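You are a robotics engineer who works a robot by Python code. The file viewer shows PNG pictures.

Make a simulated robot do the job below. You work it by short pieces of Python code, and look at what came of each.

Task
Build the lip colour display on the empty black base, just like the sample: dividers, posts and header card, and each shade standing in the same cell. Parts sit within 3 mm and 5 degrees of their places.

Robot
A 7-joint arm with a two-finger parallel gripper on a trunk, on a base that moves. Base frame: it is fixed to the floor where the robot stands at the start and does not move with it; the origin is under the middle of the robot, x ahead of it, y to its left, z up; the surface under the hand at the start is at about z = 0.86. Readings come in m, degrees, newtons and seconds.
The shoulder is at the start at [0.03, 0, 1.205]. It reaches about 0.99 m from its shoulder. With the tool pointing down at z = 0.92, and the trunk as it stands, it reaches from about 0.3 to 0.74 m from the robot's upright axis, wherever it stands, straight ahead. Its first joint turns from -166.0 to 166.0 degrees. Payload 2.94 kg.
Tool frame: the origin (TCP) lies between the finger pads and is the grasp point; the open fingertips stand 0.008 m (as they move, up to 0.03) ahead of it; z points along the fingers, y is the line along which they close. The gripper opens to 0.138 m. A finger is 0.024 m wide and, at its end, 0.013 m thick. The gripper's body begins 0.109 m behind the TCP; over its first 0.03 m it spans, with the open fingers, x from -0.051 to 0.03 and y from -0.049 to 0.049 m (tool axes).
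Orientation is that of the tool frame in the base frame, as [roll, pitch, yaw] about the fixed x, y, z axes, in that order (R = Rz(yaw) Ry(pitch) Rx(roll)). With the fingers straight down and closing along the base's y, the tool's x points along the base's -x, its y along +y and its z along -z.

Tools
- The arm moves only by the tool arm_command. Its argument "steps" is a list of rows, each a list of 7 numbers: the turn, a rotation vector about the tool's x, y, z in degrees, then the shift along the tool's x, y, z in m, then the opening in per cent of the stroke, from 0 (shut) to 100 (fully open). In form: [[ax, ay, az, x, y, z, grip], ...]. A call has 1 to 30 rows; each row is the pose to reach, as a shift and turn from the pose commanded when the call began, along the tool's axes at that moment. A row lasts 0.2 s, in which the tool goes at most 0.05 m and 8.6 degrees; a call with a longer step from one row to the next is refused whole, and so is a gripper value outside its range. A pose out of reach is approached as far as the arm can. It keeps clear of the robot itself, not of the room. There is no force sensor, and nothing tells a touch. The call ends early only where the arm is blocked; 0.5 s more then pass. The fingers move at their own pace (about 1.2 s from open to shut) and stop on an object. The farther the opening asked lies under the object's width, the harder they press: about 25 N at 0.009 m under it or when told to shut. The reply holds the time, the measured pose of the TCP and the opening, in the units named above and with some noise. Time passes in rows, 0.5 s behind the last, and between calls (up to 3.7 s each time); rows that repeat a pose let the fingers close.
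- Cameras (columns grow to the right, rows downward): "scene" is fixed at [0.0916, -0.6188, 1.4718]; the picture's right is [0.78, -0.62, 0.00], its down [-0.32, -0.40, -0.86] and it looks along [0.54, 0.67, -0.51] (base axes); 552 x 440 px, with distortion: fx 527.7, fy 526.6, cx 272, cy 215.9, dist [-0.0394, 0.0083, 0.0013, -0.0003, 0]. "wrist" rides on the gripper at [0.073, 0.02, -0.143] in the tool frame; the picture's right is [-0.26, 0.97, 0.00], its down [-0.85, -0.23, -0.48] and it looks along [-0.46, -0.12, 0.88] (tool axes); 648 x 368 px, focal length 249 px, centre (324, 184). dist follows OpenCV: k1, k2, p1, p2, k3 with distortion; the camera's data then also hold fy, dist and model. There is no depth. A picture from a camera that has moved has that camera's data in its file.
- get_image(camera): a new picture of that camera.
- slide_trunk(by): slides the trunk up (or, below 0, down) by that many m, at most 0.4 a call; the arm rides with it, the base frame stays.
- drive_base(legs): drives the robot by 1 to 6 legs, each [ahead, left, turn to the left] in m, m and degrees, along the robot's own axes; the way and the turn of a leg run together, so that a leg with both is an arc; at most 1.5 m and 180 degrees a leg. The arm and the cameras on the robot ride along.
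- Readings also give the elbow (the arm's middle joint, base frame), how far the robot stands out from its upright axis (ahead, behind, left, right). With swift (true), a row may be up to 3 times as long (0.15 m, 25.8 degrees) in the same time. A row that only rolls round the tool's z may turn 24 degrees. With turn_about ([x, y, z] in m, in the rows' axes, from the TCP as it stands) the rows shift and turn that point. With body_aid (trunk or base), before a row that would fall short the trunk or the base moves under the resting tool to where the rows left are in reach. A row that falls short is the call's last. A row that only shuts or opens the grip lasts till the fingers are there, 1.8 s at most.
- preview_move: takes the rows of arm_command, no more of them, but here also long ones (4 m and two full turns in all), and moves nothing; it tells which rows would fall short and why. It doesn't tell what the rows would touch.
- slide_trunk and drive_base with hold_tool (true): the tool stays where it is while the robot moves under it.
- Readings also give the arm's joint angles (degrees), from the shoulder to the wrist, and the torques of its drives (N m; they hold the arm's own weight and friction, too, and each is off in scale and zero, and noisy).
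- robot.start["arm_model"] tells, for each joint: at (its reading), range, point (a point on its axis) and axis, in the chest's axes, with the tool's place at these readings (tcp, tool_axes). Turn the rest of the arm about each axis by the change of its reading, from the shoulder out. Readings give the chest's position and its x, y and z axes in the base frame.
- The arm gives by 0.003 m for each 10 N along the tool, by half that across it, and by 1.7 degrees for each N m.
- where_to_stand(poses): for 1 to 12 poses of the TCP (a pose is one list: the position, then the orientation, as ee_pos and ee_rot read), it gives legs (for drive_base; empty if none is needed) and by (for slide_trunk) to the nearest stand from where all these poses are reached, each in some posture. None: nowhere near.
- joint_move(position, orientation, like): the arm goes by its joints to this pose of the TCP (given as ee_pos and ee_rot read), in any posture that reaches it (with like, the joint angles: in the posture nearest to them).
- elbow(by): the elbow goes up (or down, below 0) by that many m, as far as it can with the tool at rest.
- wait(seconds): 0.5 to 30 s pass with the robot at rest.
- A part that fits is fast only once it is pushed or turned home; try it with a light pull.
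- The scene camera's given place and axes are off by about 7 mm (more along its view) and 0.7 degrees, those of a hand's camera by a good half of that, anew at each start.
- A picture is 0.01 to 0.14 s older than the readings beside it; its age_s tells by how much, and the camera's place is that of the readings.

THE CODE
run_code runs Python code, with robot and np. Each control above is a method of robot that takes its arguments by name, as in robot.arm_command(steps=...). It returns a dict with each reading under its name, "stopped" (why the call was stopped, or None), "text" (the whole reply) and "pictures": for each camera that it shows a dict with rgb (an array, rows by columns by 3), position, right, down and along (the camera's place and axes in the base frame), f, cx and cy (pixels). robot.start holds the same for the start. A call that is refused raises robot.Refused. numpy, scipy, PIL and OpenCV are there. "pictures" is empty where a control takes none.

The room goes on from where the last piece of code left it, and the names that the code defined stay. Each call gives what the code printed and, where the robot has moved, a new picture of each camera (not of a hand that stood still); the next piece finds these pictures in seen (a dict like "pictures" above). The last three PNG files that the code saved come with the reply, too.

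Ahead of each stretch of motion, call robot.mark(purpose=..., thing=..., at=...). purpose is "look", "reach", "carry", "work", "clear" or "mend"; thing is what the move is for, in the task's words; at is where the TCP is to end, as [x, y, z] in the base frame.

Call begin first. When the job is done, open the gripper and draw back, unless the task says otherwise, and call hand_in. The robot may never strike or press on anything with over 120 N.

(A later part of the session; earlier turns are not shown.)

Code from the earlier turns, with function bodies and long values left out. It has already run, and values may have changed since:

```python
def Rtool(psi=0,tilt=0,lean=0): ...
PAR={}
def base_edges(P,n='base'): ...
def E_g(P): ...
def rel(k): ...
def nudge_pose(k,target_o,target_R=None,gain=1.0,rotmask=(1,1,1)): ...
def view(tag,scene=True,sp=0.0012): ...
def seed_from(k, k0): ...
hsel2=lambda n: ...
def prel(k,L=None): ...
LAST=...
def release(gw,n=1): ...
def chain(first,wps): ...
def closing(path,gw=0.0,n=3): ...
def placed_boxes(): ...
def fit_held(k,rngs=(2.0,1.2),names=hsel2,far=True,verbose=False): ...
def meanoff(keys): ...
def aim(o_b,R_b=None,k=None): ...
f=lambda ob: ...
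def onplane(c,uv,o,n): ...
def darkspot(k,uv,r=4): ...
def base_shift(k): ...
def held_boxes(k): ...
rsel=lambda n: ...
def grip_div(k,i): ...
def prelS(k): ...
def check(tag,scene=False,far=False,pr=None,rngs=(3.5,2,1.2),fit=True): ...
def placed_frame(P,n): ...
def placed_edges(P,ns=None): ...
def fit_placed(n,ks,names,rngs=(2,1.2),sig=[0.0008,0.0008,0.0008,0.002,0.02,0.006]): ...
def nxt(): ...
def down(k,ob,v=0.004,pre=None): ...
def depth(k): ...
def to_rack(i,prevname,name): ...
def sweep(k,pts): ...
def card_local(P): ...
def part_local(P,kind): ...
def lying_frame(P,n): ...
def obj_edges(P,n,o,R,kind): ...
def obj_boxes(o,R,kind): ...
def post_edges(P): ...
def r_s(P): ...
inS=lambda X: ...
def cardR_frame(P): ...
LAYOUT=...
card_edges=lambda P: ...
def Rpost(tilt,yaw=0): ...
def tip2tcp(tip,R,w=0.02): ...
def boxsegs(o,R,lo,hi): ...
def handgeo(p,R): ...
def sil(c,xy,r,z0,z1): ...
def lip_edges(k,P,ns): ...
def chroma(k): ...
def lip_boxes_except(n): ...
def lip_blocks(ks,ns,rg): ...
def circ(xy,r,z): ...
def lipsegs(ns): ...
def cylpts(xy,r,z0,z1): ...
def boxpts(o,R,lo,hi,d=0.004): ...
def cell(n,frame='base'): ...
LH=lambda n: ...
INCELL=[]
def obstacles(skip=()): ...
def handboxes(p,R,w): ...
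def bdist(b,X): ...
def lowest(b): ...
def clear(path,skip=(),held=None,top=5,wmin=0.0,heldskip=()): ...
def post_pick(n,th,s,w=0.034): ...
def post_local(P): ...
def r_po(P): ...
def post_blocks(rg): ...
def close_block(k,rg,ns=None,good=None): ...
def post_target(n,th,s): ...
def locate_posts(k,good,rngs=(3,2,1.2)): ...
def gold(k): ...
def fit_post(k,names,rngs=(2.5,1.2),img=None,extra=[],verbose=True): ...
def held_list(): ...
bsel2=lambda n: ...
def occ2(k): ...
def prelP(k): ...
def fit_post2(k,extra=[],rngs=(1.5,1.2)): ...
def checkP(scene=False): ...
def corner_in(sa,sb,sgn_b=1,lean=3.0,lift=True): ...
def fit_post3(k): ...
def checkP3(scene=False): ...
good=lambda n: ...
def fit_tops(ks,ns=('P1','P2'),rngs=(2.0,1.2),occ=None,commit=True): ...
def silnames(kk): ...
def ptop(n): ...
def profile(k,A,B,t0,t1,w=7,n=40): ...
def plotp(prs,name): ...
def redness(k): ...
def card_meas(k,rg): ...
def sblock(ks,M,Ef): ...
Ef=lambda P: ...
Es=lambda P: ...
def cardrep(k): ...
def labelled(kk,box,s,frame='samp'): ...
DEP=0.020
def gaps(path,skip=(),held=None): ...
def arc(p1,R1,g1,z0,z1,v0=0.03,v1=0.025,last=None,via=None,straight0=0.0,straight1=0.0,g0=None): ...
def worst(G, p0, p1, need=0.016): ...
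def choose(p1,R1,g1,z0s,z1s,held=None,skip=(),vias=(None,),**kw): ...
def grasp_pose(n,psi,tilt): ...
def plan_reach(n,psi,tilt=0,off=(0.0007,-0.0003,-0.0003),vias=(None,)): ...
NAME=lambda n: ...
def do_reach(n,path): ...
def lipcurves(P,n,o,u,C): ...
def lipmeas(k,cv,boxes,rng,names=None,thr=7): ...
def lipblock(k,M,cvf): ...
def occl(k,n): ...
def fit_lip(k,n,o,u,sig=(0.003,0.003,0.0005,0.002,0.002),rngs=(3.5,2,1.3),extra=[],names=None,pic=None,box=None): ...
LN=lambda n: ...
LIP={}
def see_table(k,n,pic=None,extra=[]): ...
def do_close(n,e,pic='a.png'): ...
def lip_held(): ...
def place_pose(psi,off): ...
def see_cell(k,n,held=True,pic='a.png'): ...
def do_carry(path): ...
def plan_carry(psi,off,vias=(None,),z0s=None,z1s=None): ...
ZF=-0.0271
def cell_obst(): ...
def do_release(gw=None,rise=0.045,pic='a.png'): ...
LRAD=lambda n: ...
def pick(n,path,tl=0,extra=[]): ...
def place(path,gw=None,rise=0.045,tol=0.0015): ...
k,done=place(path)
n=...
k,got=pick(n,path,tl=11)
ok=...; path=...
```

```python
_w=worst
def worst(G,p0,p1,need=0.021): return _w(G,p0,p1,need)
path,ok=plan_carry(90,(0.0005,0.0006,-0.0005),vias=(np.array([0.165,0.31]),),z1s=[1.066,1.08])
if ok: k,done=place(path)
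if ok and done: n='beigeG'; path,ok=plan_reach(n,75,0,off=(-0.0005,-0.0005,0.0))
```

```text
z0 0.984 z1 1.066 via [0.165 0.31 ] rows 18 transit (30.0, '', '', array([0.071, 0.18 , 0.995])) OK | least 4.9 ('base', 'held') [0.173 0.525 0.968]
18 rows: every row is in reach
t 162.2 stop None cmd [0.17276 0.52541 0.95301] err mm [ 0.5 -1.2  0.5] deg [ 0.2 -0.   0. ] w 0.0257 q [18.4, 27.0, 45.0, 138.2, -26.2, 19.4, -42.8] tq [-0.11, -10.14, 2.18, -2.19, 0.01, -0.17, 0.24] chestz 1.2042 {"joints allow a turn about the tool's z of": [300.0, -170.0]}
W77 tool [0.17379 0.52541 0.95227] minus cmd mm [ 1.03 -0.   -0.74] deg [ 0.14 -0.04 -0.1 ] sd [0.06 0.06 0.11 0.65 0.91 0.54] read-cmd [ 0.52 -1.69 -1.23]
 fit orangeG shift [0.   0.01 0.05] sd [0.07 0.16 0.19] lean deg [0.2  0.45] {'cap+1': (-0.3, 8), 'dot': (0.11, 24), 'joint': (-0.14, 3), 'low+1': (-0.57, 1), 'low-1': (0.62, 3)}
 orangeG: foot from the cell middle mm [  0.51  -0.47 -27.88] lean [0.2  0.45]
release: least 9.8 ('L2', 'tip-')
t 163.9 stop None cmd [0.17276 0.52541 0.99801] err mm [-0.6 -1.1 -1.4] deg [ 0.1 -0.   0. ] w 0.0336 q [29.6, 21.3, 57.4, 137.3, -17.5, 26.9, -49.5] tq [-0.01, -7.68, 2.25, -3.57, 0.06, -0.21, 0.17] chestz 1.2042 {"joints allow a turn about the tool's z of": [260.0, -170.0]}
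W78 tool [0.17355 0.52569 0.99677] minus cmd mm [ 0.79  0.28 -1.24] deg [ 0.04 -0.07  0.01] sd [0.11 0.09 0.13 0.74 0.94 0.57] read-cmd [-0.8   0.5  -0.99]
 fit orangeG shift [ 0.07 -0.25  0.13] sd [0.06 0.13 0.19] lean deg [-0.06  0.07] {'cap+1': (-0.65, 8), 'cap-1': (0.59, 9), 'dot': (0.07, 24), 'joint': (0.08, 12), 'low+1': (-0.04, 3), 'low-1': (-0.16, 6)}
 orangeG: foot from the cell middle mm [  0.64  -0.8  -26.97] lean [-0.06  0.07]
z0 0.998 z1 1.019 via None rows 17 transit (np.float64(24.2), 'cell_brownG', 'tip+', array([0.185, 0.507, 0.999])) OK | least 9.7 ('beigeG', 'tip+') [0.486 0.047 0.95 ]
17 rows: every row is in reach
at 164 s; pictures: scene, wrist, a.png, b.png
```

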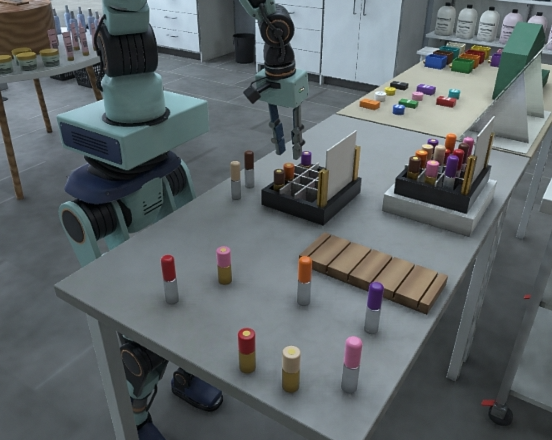

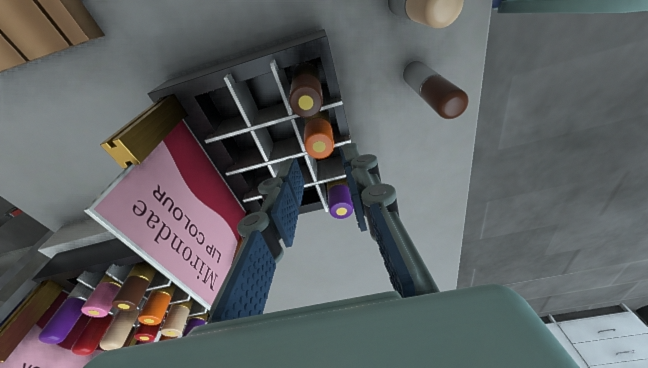

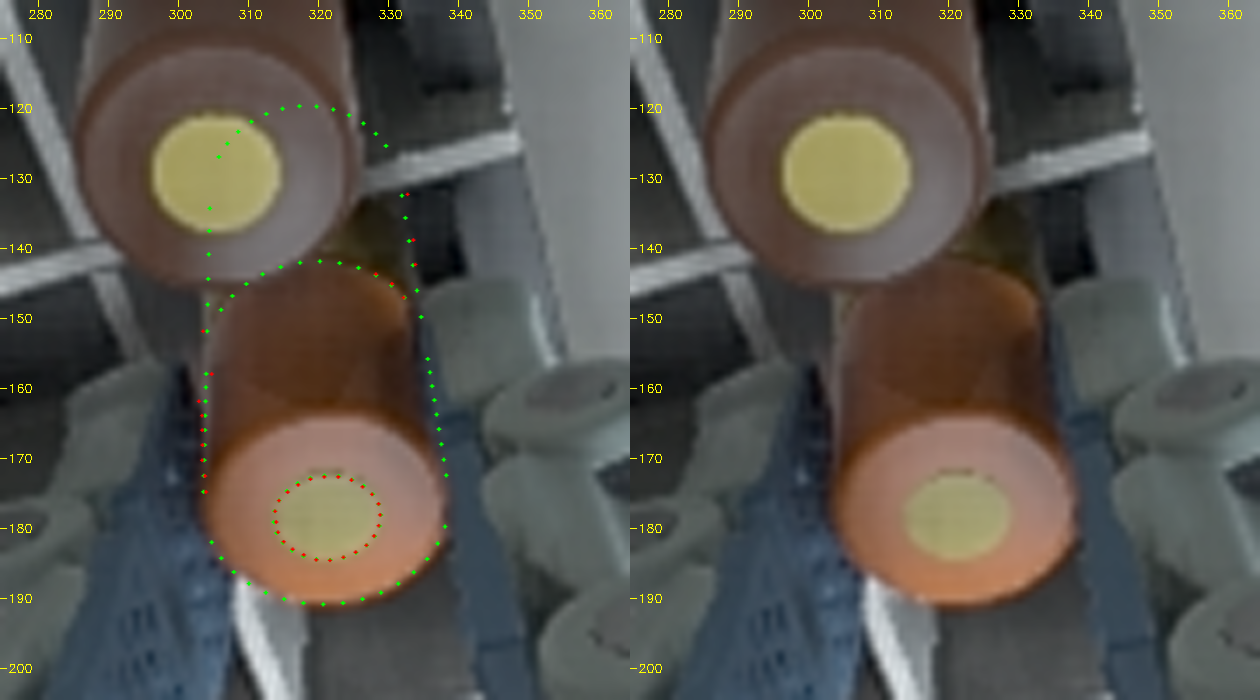

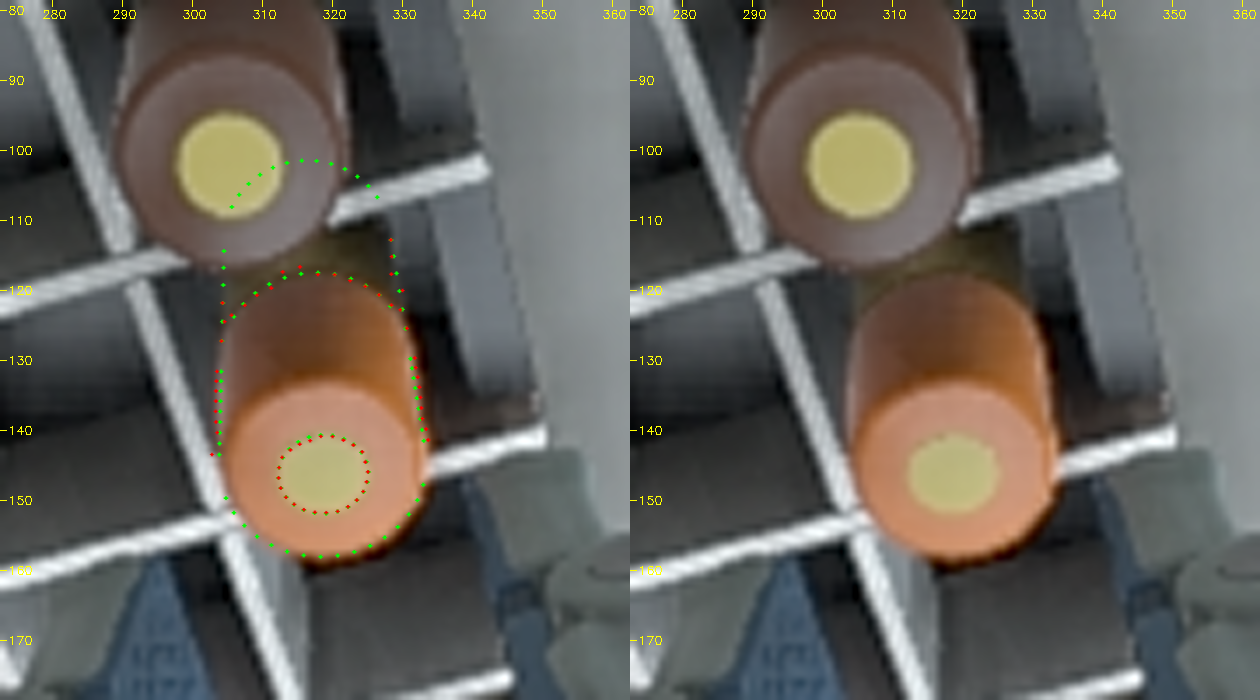

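```python
k,got=pick(n,path,tl=0)
if got: path,ok=plan_carry(90,(0.0008,0.0005,-0.0006),vias=(None,np.array([0.21,0.43])))
```

```text
t 167.7 stop None cmd [0.48583 0.04698 0.939  ] err mm [-0.1  0.  -0.6] deg [0.12 0.07 0.4 ] w 0.0464 q [39.2, 69.9, 33.6, 46.8, -33.3, 70.4, -89.3] tq [0.43, -22.65, 3.04, -4.74, -0.11, -0.08, 0.23] chestz 1.2034 {"joints allow a turn about the tool's z of": [280.0, -90.0]}
 fit beigeG shift [-0.06  0.1  -0.24] sd [0.09 0.14 0.38] lean deg [ 0.02 -0.03] {'cap+1': (0.03, 9), 'cap-1': (-0.11, 9), 'dot': (0.08, 24), 'foot': (-0.1, 13), 'joint': (0.15, 12), 'low+1': (-0.02, 6), 'low-1': (0.08, 6)}
 grip point in tool [ 0.55  0.39 20.18] foot [0.4852 0.0466 0.8588]
t 168.7 stop None cmd [0.48583 0.04698 0.939  ] err mm [-0.3 -0.3 -0.8] deg [ 0.07 -0.12 -0.2 ] w 0.0257 q [39.2, 69.9, 33.5, 46.8, -33.2, 70.3, -88.9] tq [0.05, -23.09, 3.28, -4.99, 0.02, -0.01, 0.2] chestz 1.2034 {"joints allow a turn about the tool's z of": [280.0, -90.0]}
 fit beigeG shift [0.36 1.33 0.01] sd [0.1  0.12 0.28] lean deg [ 0.27 -0.04] {'cap+1': (0.15, 5), 'dot': (-0.1, 24), 'foot': (-0.08, 13), 'joint': (0.06, 10), 'low+1': (0.6, 6), 'low-1': (0.04, 1)}
 held: foot in tool [ 0.19  0.29 79.18] axis [-0.0015 -0.0061 -1.    ] tool-cmd [-0.31  1.07 -0.8 ]
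z0 1.064 z1 1.052 via None rows 24 transit (np.float64(15.2), 'cell_orangeG', 'held', array([0.177, 0.562, 1.036])) OK | least 4.6 ('base', 'held') [0.172 0.569 0.968]
24 rows: every row is in reach
at 169 s; pictures: scene, wrist, b.png, a.png
```

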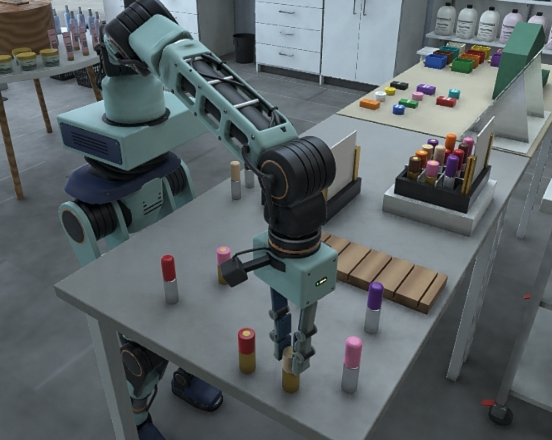

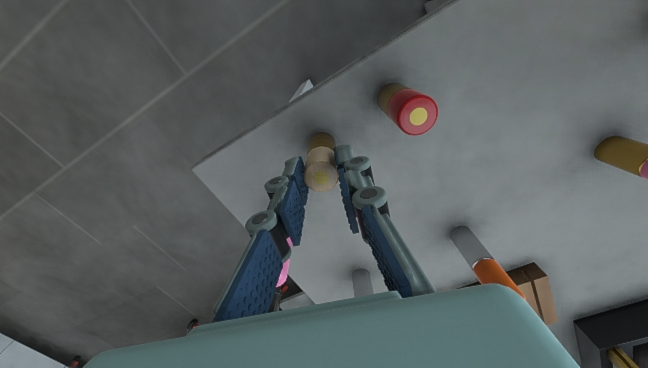

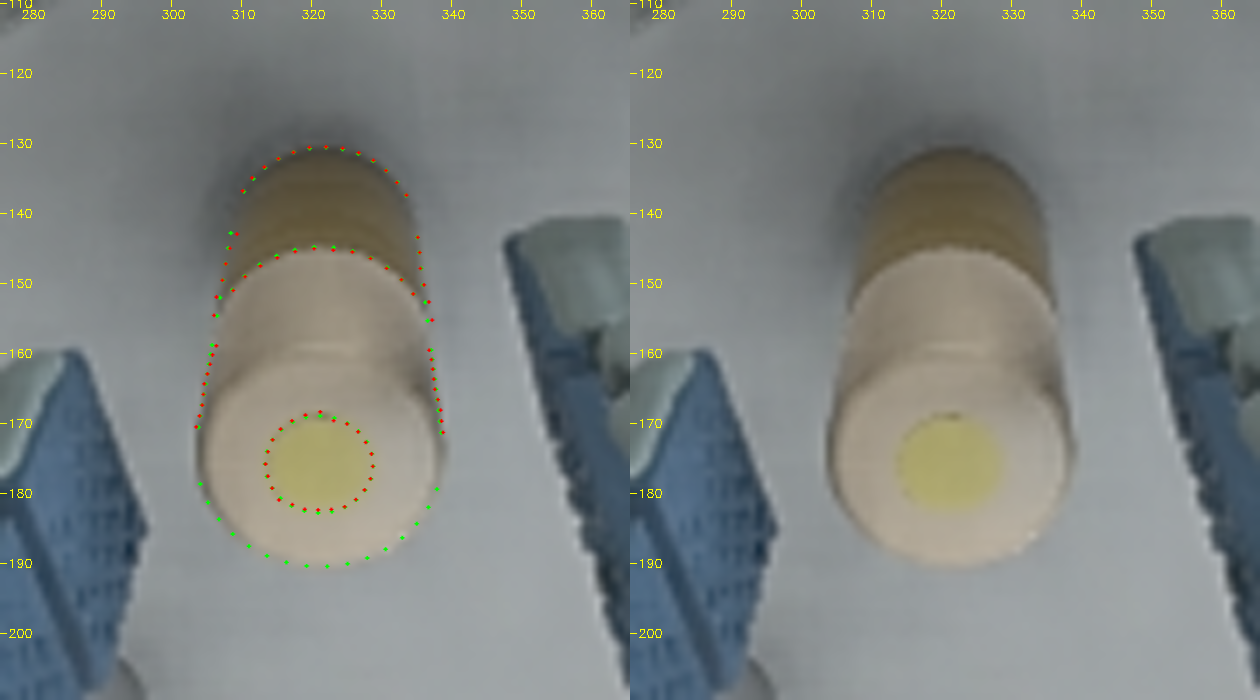

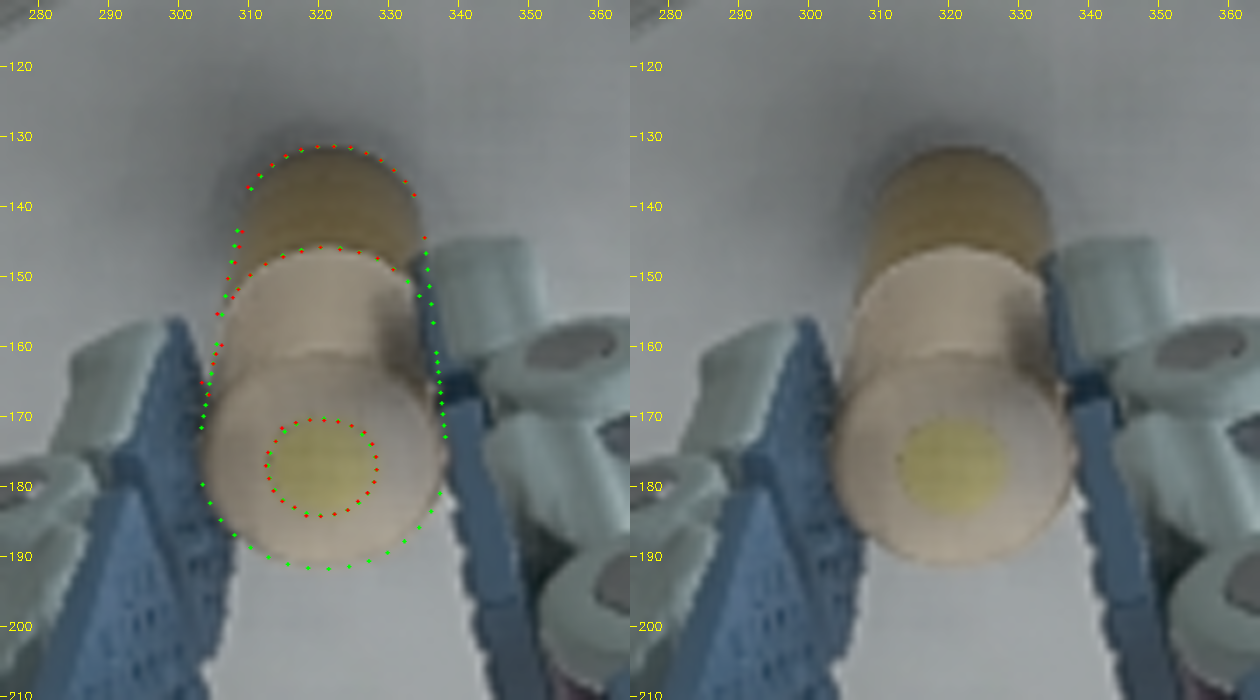

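```python
path,ok=plan_carry(90,(0.0008,0.0005,-0.0006),z1s=[1.062,1.075])
if ok: k,done=place(path)
if ok and done: n='pinkG'; path,ok=plan_reach(n,15,0,off=(0.0,0,-0.0005))
```

```text
z0 1.044 z1 1.075 via None rows 24 transit (np.float64(21.6), 'orangeS', 'held', array([0.396, 0.196, 1.053])) OK | least 4.6 ('base', 'held') [0.172 0.569 0.979]
24 rows: every row is in reach
t 173.9 stop None cmd [0.17249 0.56872 0.9522 ] err mm [ 0.5 -1.1 -0.2] deg [-0.  -0.  -0.1] w 0.0257 q [1.4, 30.6, 43.3, 129.5, -39.3, 33.5, -18.0] tq [-0.57, -11.98, 2.63, -2.38, 0.0, -0.04, 0.24] chestz 1.2038 {"joints allow a turn about the tool's z of": [280.0, -180.0]}
W81 tool [0.17358 0.56844 0.95169] minus cmd mm [ 1.09 -0.28 -0.52] deg [-0.03 -0.08 -0.07] sd [0.08 0.07 0.11 0.88 0.94 0.54] read-cmd [ 1.06 -0.46  0.58]
 fit beigeG shift [ 0.05 -0.07  0.02] sd [0.08 0.11 0.19] lean deg [0.16 0.15] {'cap+1': (-0.3, 8), 'dot': (-0.05, 24), 'foot': (-0.16, 2), 'joint': (0.26, 10), 'low+1': (-0.17, 5), 'low-1': (0.18, 1)}
 beigeG: foot from the cell middle mm [  0.57  -0.93 -27.59] lean [0.16 0.15]
release: least 10.7 ('L2', 'tip-')
t 175.5 stop None cmd [0.17249 0.56872 0.9972 ] err mm [1.1 0.7 0.8] deg [-0.  -0.1 -0.1] w 0.0334 q [7.6, 24.8, 50.5, 128.6, -31.0, 39.1, -24.7] tq [0.2, -9.72, 2.62, -3.8, 0.03, 0.11, 0.16] chestz 1.2038 {"joints allow a turn about the tool's z of": [280.0, -180.0]}
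W82 tool [0.17313 0.56943 0.99579] minus cmd mm [ 0.64  0.71 -1.41] deg [ 0.02 -0.13 -0.14] sd [0.11 0.12 0.13 0.93 0.96 0.59] read-cmd [-0.01 -0.48 -0.33]
 fit beigeG shift [-0.18 -0.08  0.1 ] sd [0.06 0.1  0.2 ] lean deg [-0.05  0.09] {'cap+1': (-0.29, 9), 'cap-1': (0.52, 9), 'dot': (0.09, 24), 'foot': (-0.21, 3), 'joint': (0.05, 12), 'low+1': (-0.2, 6), 'low-1': (-0.12, 5)}
 beigeG: foot from the cell middle mm [  0.44  -1.11 -27.  ] lean [-0.05  0.09]
z0 0.997 z1 0.990 via None rows 13 transit (np.float64(22.0), 'cell_brownG', 'tip+', array([0.197, 0.453, 0.995])) OK | least 10.0 ('pinkG', 'tip+') [0.251 0.189 0.95 ]
13 rows: every row is in reach
at 176 s; pictures: scene, wrist, a.png, b.png
```

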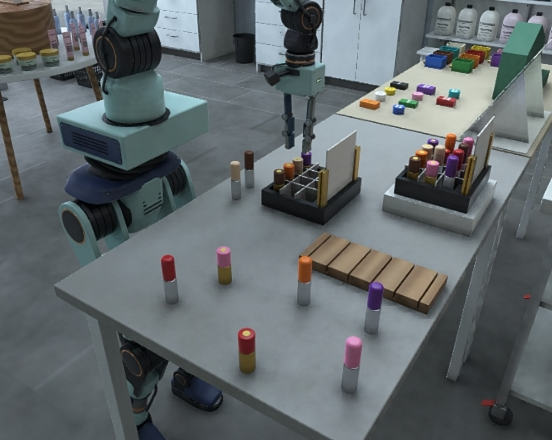

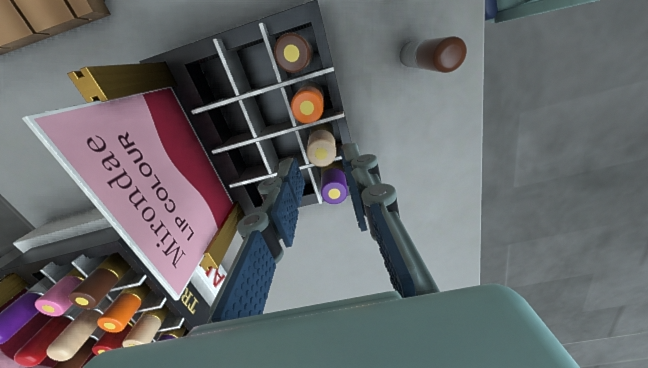

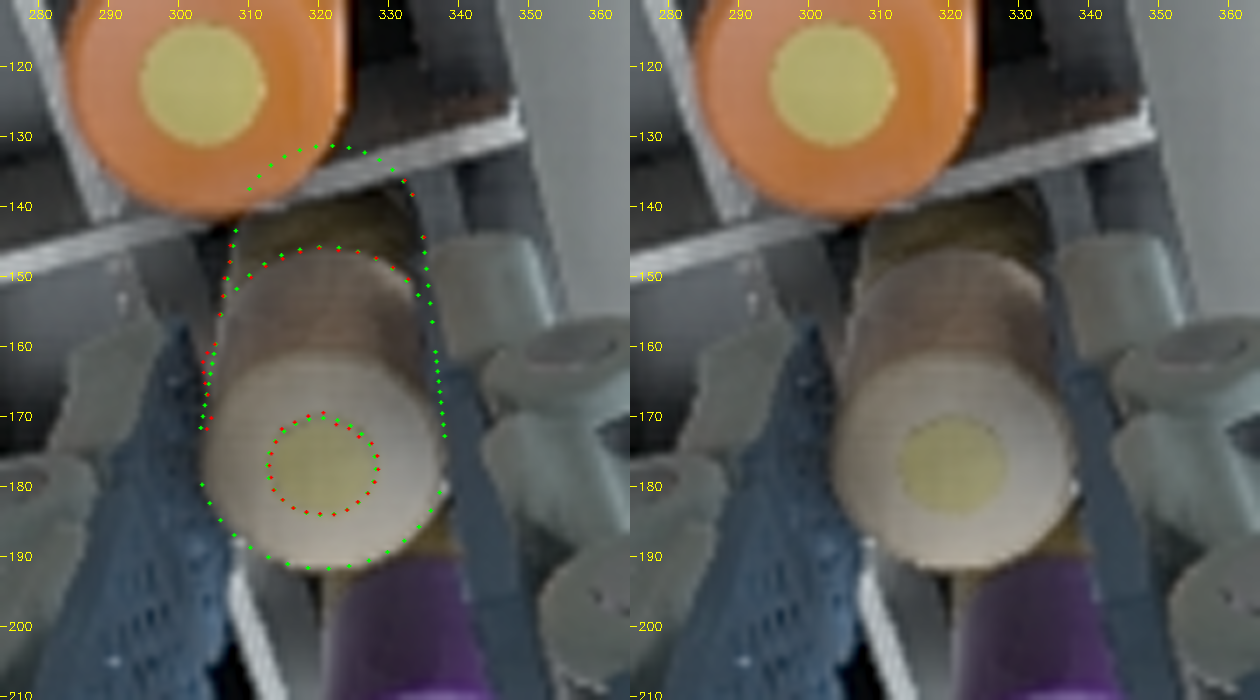

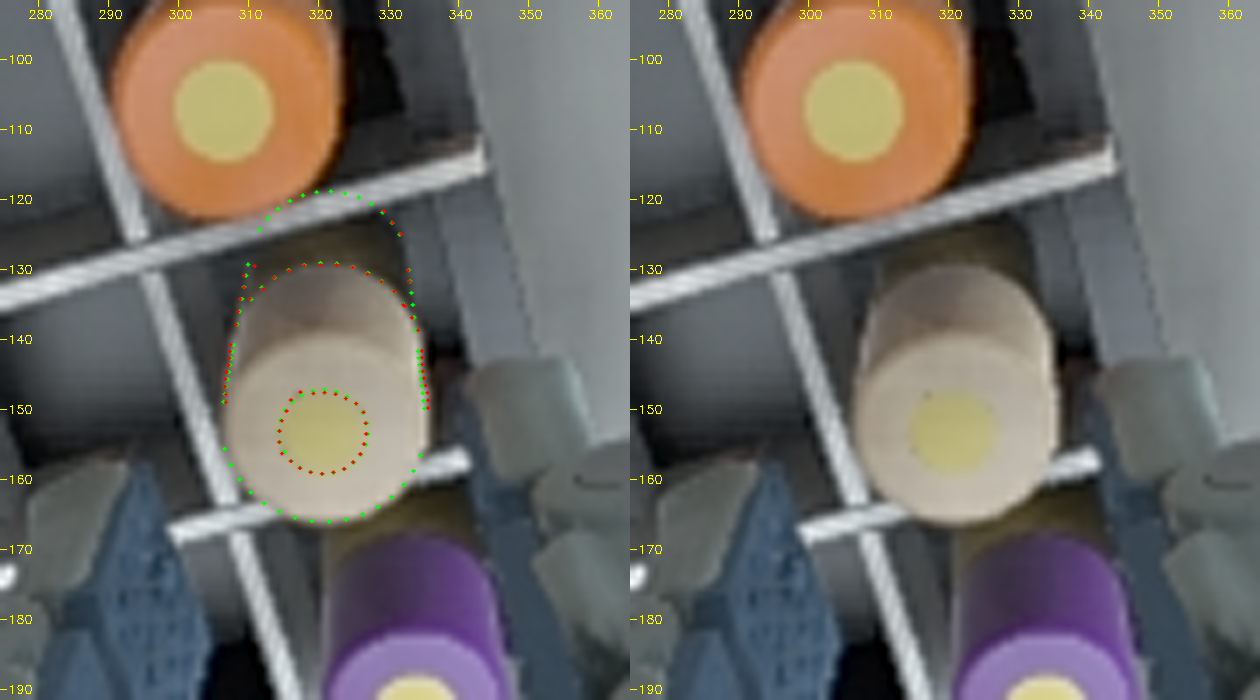

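```python
k,got=pick(n,path,tl=0)
if got: path,ok=plan_carry(0,(0.0011,-0.0002,-0.0005))
```

```text
t 178.7 stop None cmd [0.25128 0.18859 0.9395 ] err mm [-0.2  1.3  0.6] deg [-0.03  0.1   0.2 ] w 0.0453 q [42.0, 31.3, 21.6, 121.6, -22.1, 30.9, -19.2] tq [-0.08, -14.42, 1.38, -2.68, -0.05, -0.03, 0.22] chestz 1.2044 {"joints allow a turn about the tool's z of": [270.0, -190.0]}
 fit pinkG shift [ 0.56 -0.72 -0.21] sd [0.16 0.05 0.38] lean deg [0.05 0.03] {'cap+1': (-0.0, 8), 'cap-1': (-0.05, 9), 'dot': (0.07, 24), 'foot': (-0.09, 13), 'joint': (-0.06, 12), 'low+1': (0.66, 5), 'low-1': (-0.11, 6)}
 grip point in tool [ 0.18 -0.07 20.99] foot [0.2518 0.1878 0.8588]
t 179.9 stop None cmd [0.25128 0.18859 0.9395 ] err mm [-0.1  1.3  0.5] deg [-0.12  0.07  0.2 ] w 0.025 q [42.0, 31.3, 21.6, 121.6, -22.1, 30.8, -19.2] tq [0.25, -14.09, 1.54, -2.93, -0.01, 0.01, 0.2] chestz 1.2044 {"joints allow a turn about the tool's z of": [270.0, -190.0]}
 fit pinkG shift [-0.11 -0.11  0.01] sd [0.13 0.06 0.28] lean deg [ 0.07 -0.07] {'cap+1': (-0.24, 9), 'dot': (0.08, 24), 'foot': (-0.03, 13), 'joint': (-0.01, 10), 'low+1': (0.99, 5), 'low-1': (-0.01, 1)}
 held: foot in tool [ 0.23  0.06 80.78] axis [ 0.0025 -0.0033 -1.    ] tool-cmd [ 0.79 -0.58  0.28]
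z0 0.985 z1 1.054 via None rows 15 transit (np.float64(27.1), 'cell_brownG', 'held', array([0.216, 0.464, 1.044])) OK | least 4.5 ('S3', 'held') [0.212 0.489 0.988]
15 rows: every row is in reach
at 180 s; pictures: scene, wrist, b.png, a.png
```

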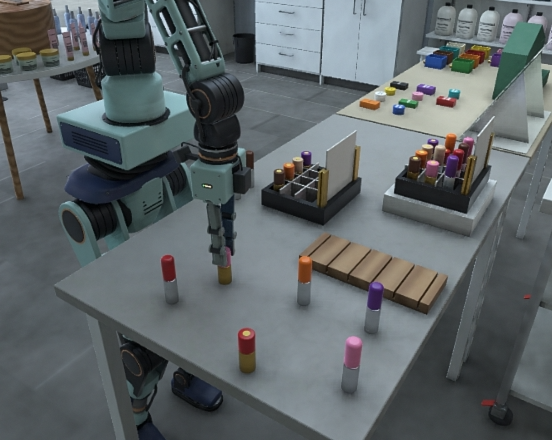

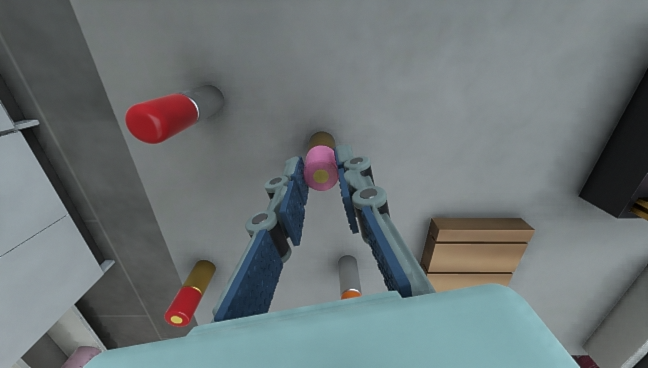

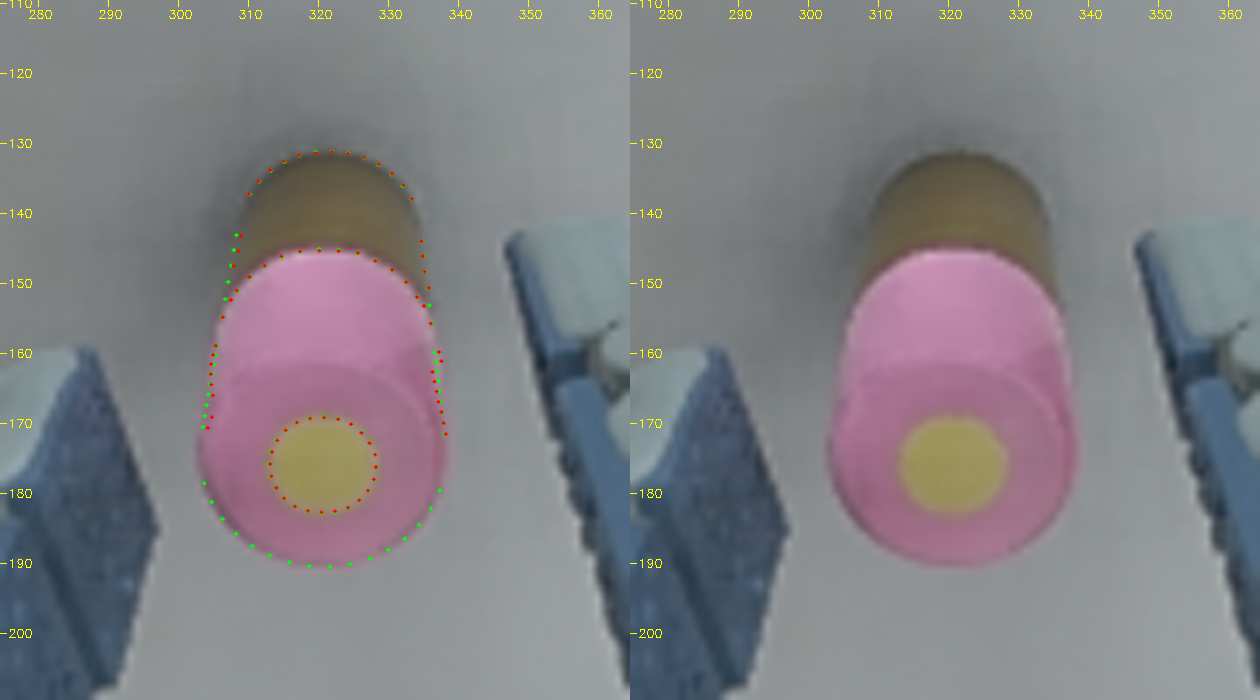

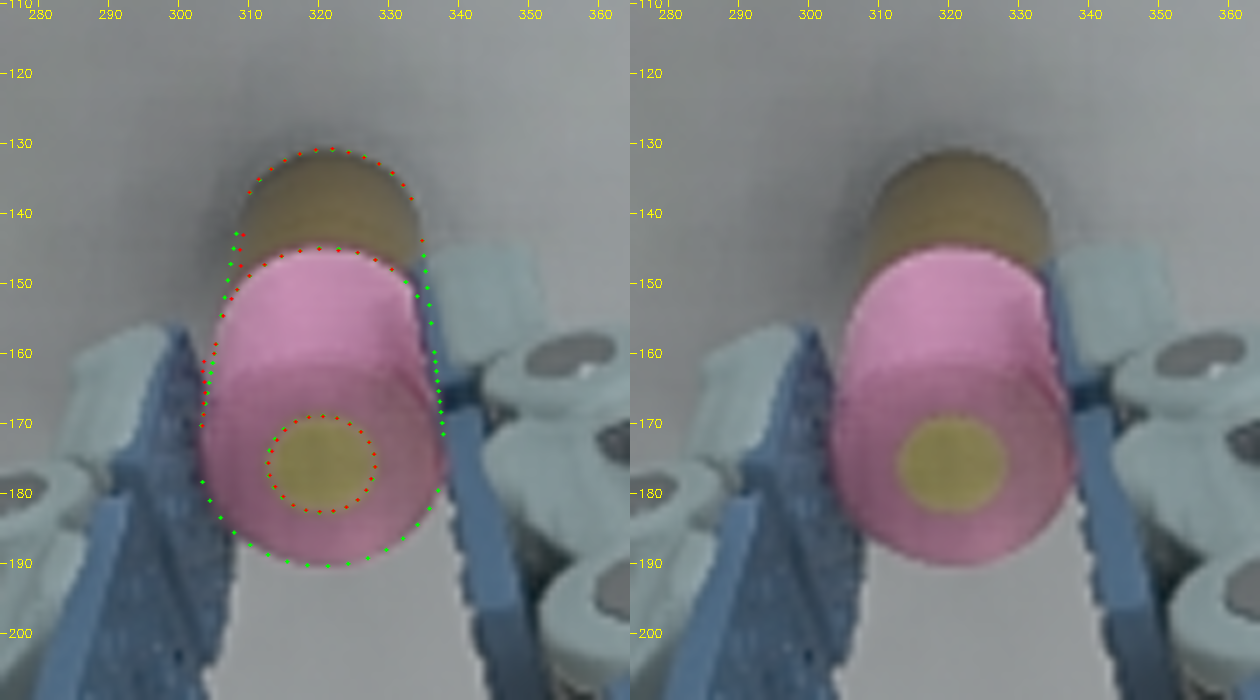

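```python
k,done=place(path)
if done: n='redG'; path,ok=plan_reach(n,0,0,off=(0.0,0,-0.0003))
```

```text
t 183.4 stop None cmd [0.21245 0.48933 0.9537 ] err mm [ 0.8 -0.8  1. ] deg [-0.2 -0.1 -0.1] w 0.025 q [2.9, 25.7, 28.6, 130.2, -25.3, 29.3, 45.8] tq [-0.26, -12.05, 1.47, -2.83, -0.05, -0.08, 0.26] chestz 1.204 {"joints allow a turn about the tool's z of": [210.0, -260.0]}
W85 tool [0.21376 0.48909 0.95321] minus cmd mm [ 1.31 -0.23 -0.49] deg [-0.15  0.22 -0.14] sd [0.06 0.08 0.11 0.92 0.76 0.43] read-cmd [ 0.09 -0.67  0.8 ]
 fit pinkG shift [ 0.02  0.07 -0.  ] sd [0.1  0.07 0.19] lean deg [ 0.12 -0.02] {'cap+1': (-0.25, 9), 'dot': (0.05, 24), 'foot': (-0.55, 2), 'joint': (0.06, 10), 'low+1': (0.08, 4), 'low-1': (-0.03, 1)}
 pinkG: foot from the cell middle mm [ -0.13  -0.2  -27.69] lean [ 0.12 -0.02]
release: least 13.1 ('cell_orangeG', 'knuckle+')
t 185.0 stop None cmd [0.21245 0.48933 0.9987 ] err mm [ 0.4 -0.8 -1. ] deg [-0.1 -0.1 -0.2] w 0.033 q [7.5, 19.3, 33.6, 129.2, -18.3, 36.0, 39.6] tq [0.35, -10.27, 1.21, -3.87, 0.02, 0.08, 0.15] chestz 1.204 {"joints allow a turn about the tool's z of": [210.0, -250.0]}
W86 tool [0.21428 0.48962 0.99801] minus cmd mm [ 1.82  0.29 -0.69] deg [-0.21  0.13 -0.2 ] sd [0.1  0.12 0.13 0.94 0.84 0.48] read-cmd [ 1.08 -1.06  0.64]
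 fit pinkG shift [-0.04  0.35  0.09] sd [0.09 0.06 0.2 ] lean deg [0.05 0.09] {'cap+1': (-0.38, 9), 'cap-1': (0.47, 9), 'dot': (0.13, 24), 'foot': (0.15, 4), 'joint': (-0.02, 12), 'low+1': (0.05, 6), 'low-1': (-0.27, 6)}
 pinkG: foot from the cell middle mm [ -0.22   0.06 -27.01] lean [0.05 0.09]
z0 0.999 z1 0.989 via None rows 14 transit (np.float64(24.9), 'cell_pinkG', 'tip+', array([0.231, 0.448, 0.998])) OK | least 10.0 ('redG', 'tip-') [0.412 0.041 0.95 ]
14 rows: every row is in reach
at 185 s; pictures: scene, wrist, a.png, b.png
```

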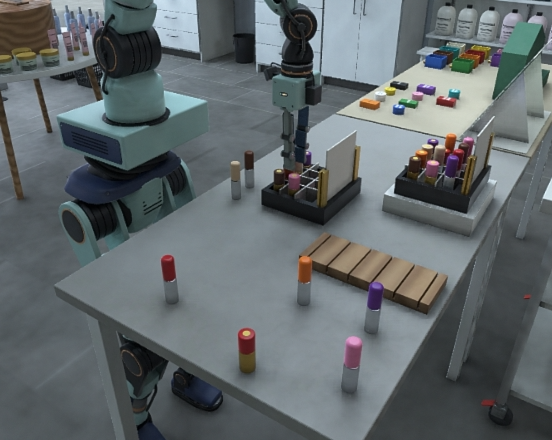

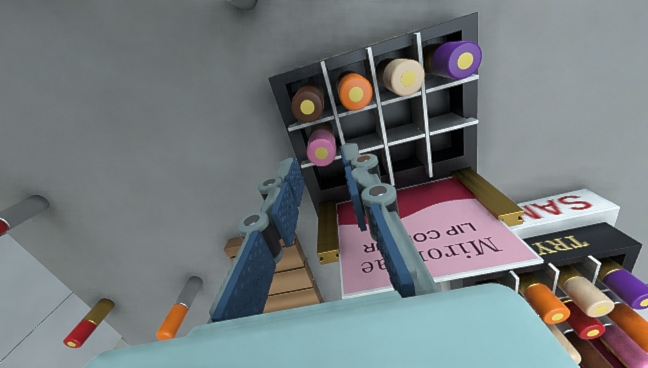

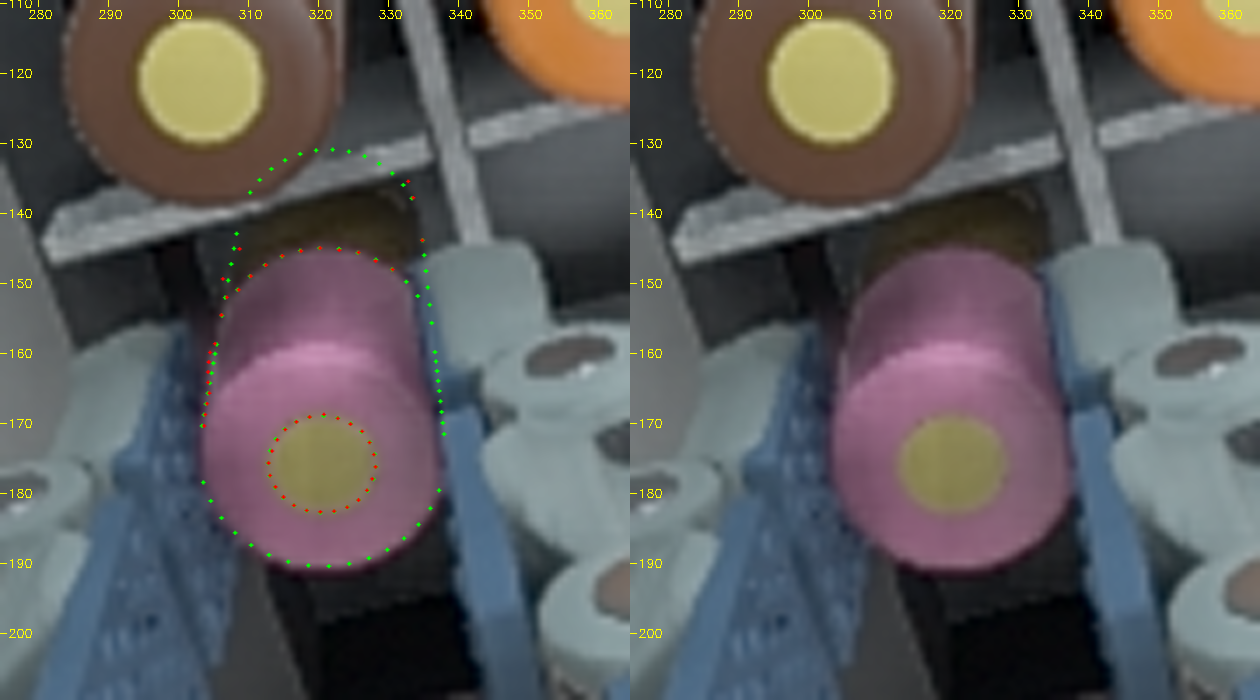

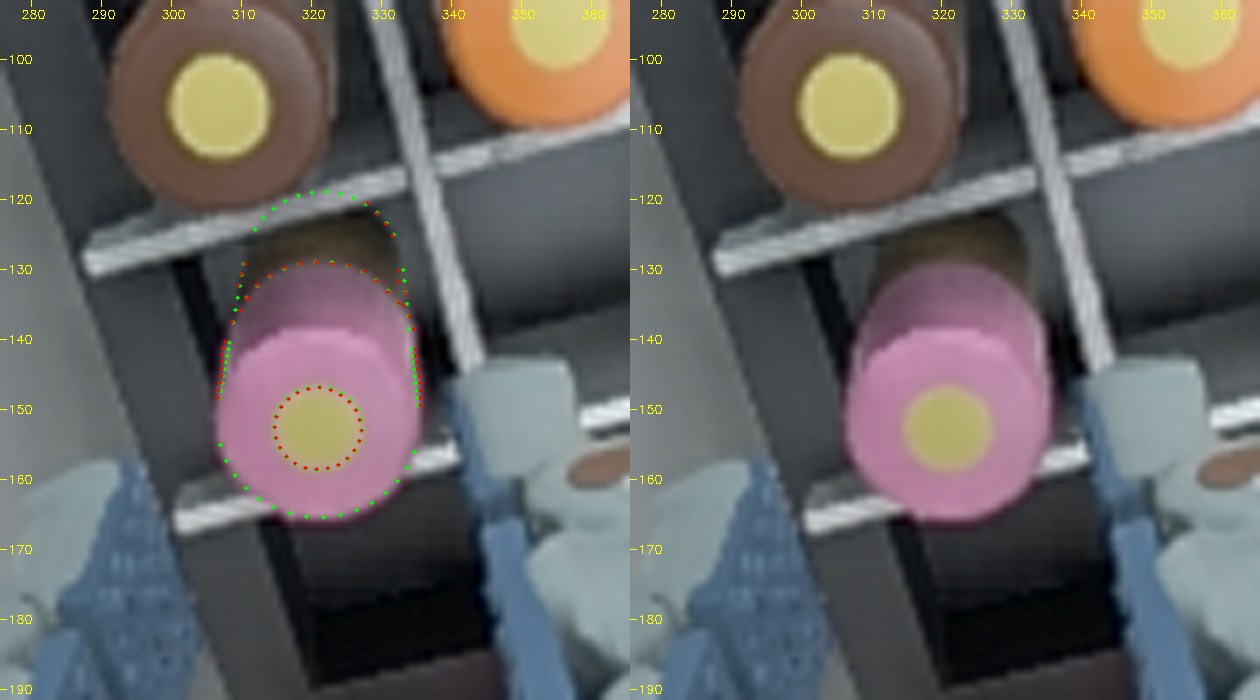

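```python
k,got=pick(n,path,tl=0)
if got: path,ok=plan_carry(0,(0.0013,-0.0001,-0.0005),z1s=[1.062,1.075])
```

```text
t 188.4 stop None cmd [0.41158 0.04061 0.9393 ] err mm [ 1.2 -0.5  0.5] deg [-0.1  0.2  0.1] w 0.0457 q [43.7, 56.8, 23.9, 71.0, -24.0, 57.2, -16.5] tq [0.1, -21.4, 2.7, -4.8, -0.04, -0.06, 0.22] chestz 1.2036 {"joints allow a turn about the tool's z of": [230.0, -170.0]}
 fit redG shift [ 0.95  1.1  -0.04] sd [0.15 0.06 0.36] lean deg [0.04 0.03] {'cap+1': (0.28, 9), 'cap-1': (-0.18, 9), 'dot': (-0.27, 24), 'foot': (-0.11, 13), 'joint': (0.01, 12), 'low+1': (0.39, 4), 'low-1': (-0.17, 5)}
 grip point in tool [-0.05  1.3  19.83] foot [0.4125 0.0417 0.859 ]
t 189.1 stop None cmd [0.41158 0.04191 0.9393 ] err mm [0.6 0.3 0.2] deg [-0.1  0.1  0.1] w 0.0254 q [43.6, 56.7, 23.9, 71.2, -24.0, 57.1, -16.3] tq [0.34, -20.79, 2.83, -5.32, 0.01, 0.08, 0.13] chestz 1.2036 {"joints allow a turn about the tool's z of": [230.0, -170.0]}
 fit redG shift [-0.42 -0.5   0.12] sd [0.13 0.07 0.28] lean deg [0.06 0.2 ] {'cap+1': (0.07, 7), 'dot': (-0.27, 24), 'foot': (-0.09, 13), 'joint': (0.03, 10), 'low+1': (0.37, 5), 'low-1': (-0.32, 1)}
 held: foot in tool [-0.33 -0.08 80.32] axis [ 0.0043  0.0019 -1.    ] tool-cmd [ 0.52 -0.73  0.14]
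z0 1.084 z1 1.075 via None rows 25 transit (np.float64(22.8), 'P2', 'held', array([0.259, 0.444, 1.077])) OK | least 3.9 ('L2', 'held') [0.211 0.569 0.953]
25 rows: every row is in reach
at 189 s; pictures: scene, wrist, b.png, a.png
```

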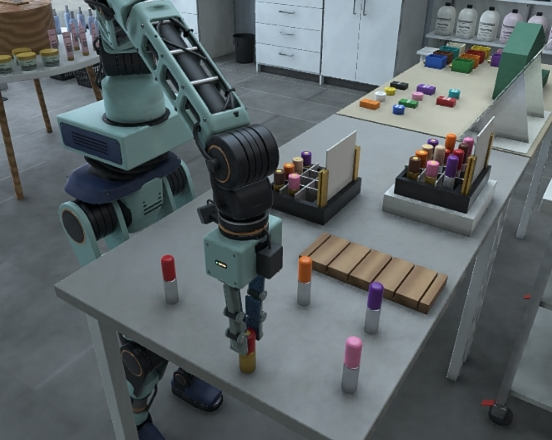

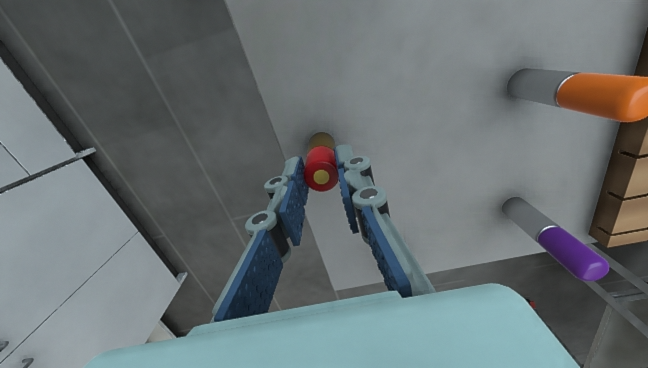

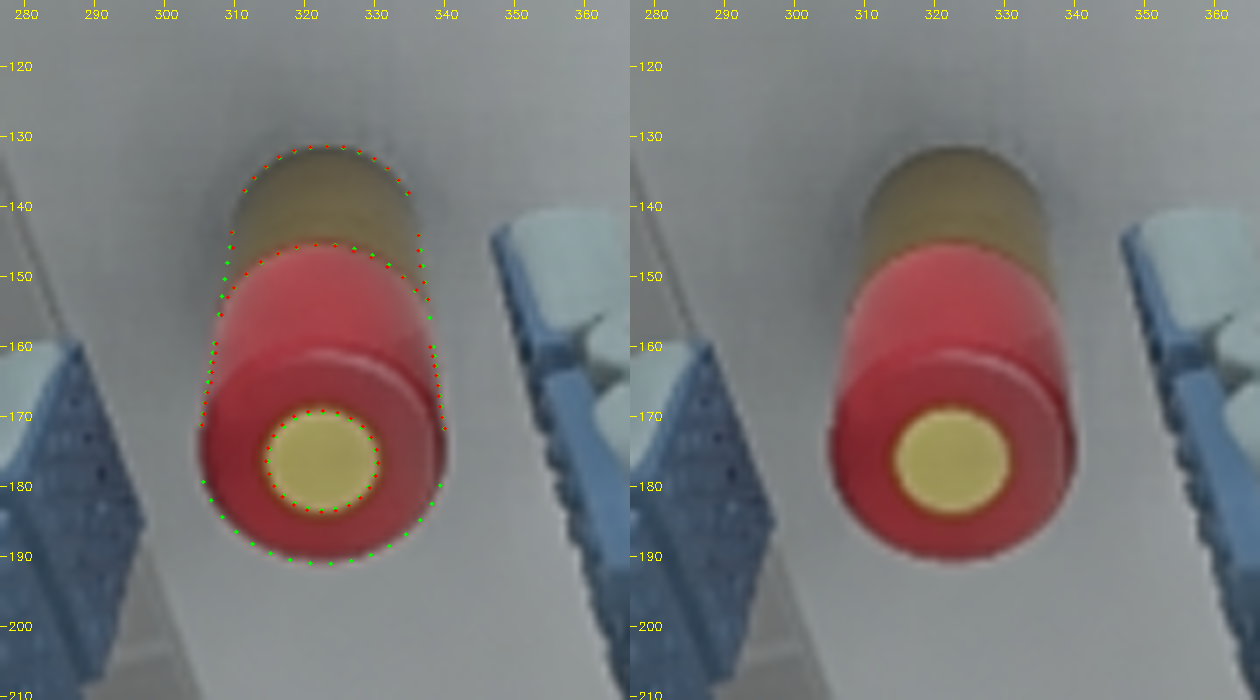

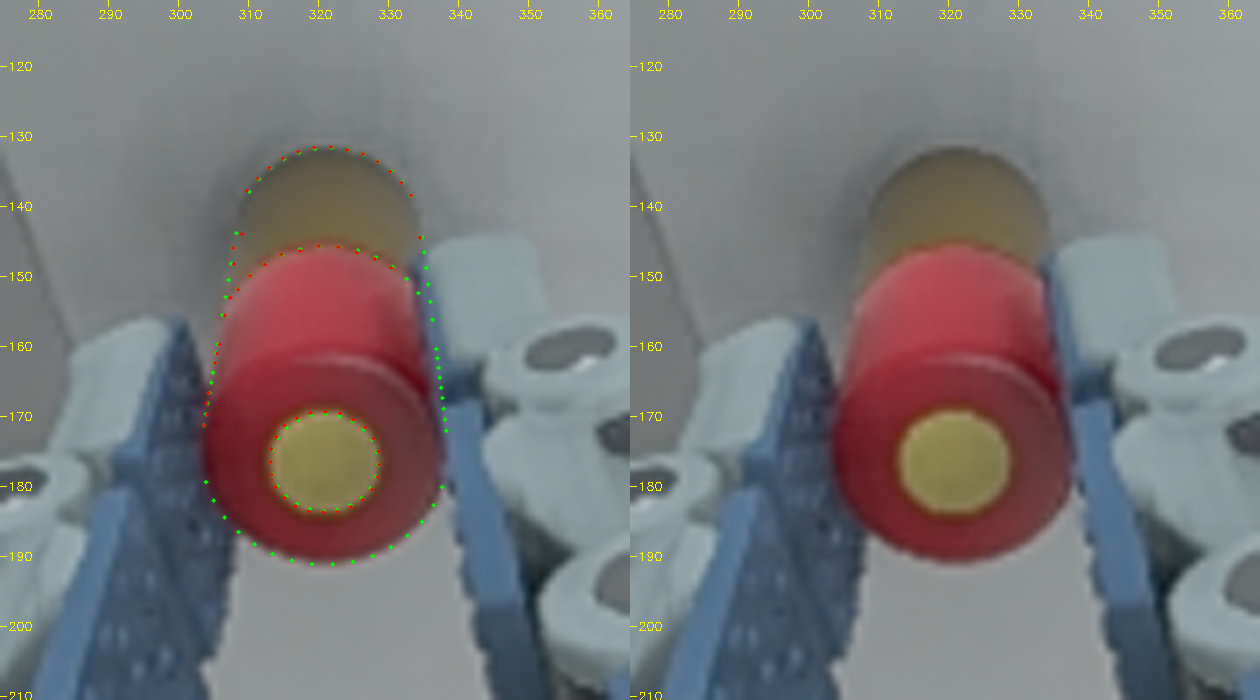

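```python
path,ok=plan_carry(0,(0.0013,-0.0001,-0.0005),z1s=[1.065,1.075],vias=(np.array([0.222,0.42,1.06]),))
if ok: k,done=place(path)
# hand clearances for the tall ones, by turn and lean of the hand
def cellgap(n,psi,tl,others,w=0.029,dep=DEP):
    keep=list(INCELL); INCELL[:]=others; R=Rtool(psi,tl); p=cell(n)+[0,0,ZF+LH(n)-dep/2]-R[:,2]*(0.030-dep/2)
    G=gaps([(p,R,w),(p+[0,0,0.06],R,w)]); INCELL[:]=keep; m=min(G,key=lambda t:t[1]); return '%d/%d:%.1f %s'%(psi,tl,m[1]*1000,m[2].replace('cell_',''))
Gs=[m for m in LAYOUT if m[-1]=='G']
for n,oth in(('pinkS',[]),('redS',['pinkS']),('brownS',['pinkS','redS']),('purpleS',['redS']),('beigeS',['redS','purpleS','brownS']),('orangeS',['pinkS','brownS'])):
    print(n,[cellgap(n,ps,tl,Gs+oth) for ps,tl in((0,0),(0,8),(0,-12),(25,-12),(25,0),(45,0),(45,10),(60,0),(60,12),(75,0),(90,0),(90,-10),(-45,0),(-60,12),(120,-12))])
```

```text
z0 0.984 z1 1.065 via [0.222 0.42  1.06 ] rows 21 transit (30.0, '', '', array([0.4  , 0.065, 0.986])) OK | least 3.9 ('L2', 'held') [0.211 0.569 0.953]
21 rows: every row is in reach
t 193.6 stop None cmd [0.21138 0.56936 0.95324] err mm [-0.5 -0.6 -0.5] deg [-0.2 -0.   0.1] w 0.0254 q [-4.3, 31.1, 34.0, 123.3, -31.1, 34.2, 60.6] tq [0.35, -12.77, 2.14, -3.05, -0.01, 0.06, 0.19] chestz 1.204 {"joints allow a turn about the tool's z of": [190.0, -260.0]}
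W89 tool [0.21218 0.56833 0.95263] minus cmd mm [ 0.8  -1.04 -0.61] deg [-0.03  0.23 -0.03] sd [0.06 0.09 0.1  0.97 0.84 0.51] read-cmd [ 1.13  0.42 -0.75]
 fit redG shift [-0.04 -0.14  0.1 ] sd [0.11 0.06 0.19] lean deg [0.01 0.26] {'cap+1': (-0.16, 8), 'dot': (-0.23, 24), 'foot': (-0.54, 2), 'joint': (0.3, 8), 'low+1': (-0.3, 6), 'low-1': (0.05, 1)}
 redG: foot from the cell middle mm [ -0.89  -1.25 -27.71] lean [0.01 0.26]
NOT releasing
pinkS ['0/0:17.3 redG', '0/8:18.4 redG', '0/-12:8.2 C1', '25/-12:-1.9 C1', '25/0:9.8 C1', '45/0:2.8 C1', '45/10:5.6 C1', '60/0:0.6 C1', '60/12:2.8 C1', '75/0:-0.9 P1', '90/0:-1.6 P1', '90/-10:-1.7 P1', '-45/0:-0.1 P1', '-60/12:-0.9 P1', '120/-12:-0.9 P1']
redS ['0/0:17.3 pinkG', '0/8:18.4 pinkG', '0/-12:8.0 C1', '25/-12:-2.9 C1', '25/0:9.5 C1', '45/0:2.4 C1', '45/10:5.7 C1', '60/0:0.4 C1', '60/12:3.2 C1', '75/0:0.5 C1', '90/0:0.8 C1', '90/-10:0.5 C1', '-45/0:2.3 C1', '-60/12:2.8 C1', '120/-12:2.8 C1']
brownS ['0/0:-0.5 pinkS', '0/8:-0.5 pinkS', '0/-12:-0.5 pinkS', '25/-12:-2.5 pinkS', '25/0:-1.1 pinkS', '45/0:2.9 C1', '45/10:2.8 redS', '60/0:-0.0 C1', '60/12:1.0 redG', '75/0:0.6 C1', '90/0:0.8 C1', '90/-10:0.6 C1', '-45/0:2.7 C1', '-60/12:0.9 redG', '120/-12:0.9 redG']
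purpleS ['0/0:-0.5 redS', '0/8:-0.5 redS', '0/-12:-0.5 redS', '25/-12:-2.5 redS', '25/0:-1.1 redS', '45/0:-1.1 P2', '45/10:0.5 P2', '60/0:-3.8 P2', '60/12:-1.8 P2', '75/0:-1.7 P2', '90/0:-2.0 P2', '90/-10:-2.0 P2', '-45/0:2.3 C1', '-60/12:0.9 pinkG', '120/-12:0.9 pinkG']
beigeS ['0/0:3.0 pinkG', '0/8:1.9 redG', '0/-12:1.2 pinkG', '25/-12:1.1 redG', '25/0:3.0 pinkG', '45/0:4.5 pinkG', '45/10:3.5 redS', '60/0:-0.4 redS', '60/12:-1.6 redS', '75/0:-1.5 redS', '90/0:-0.5 redS', '90/-10:-0.5 redS', '-45/0:4.5 orangeG', '-60/12:-1.6 redS', '120/-12:-1.6 redS']
orangeS ['0/0:3.0 redG', '0/8:1.9 redG', '0/-12:1.2 redG', '25/-12:4.0 redG', '25/0:3.0 redG', '45/0:4.5 redG', '45/10:3.5 pinkS', '60/0:-0.4 pinkS', '60/12:-1.6 pinkS', '75/0:-1.5 pinkS', '90/0:-0.5 pinkS', '90/-10:-0.5 pinkS', '-45/0:4.5 purpleG', '-60/12:-1.6 pinkS', '120/-12:-1.6 pinkS']
at 194 s; pictures: scene, wrist, a.png
```

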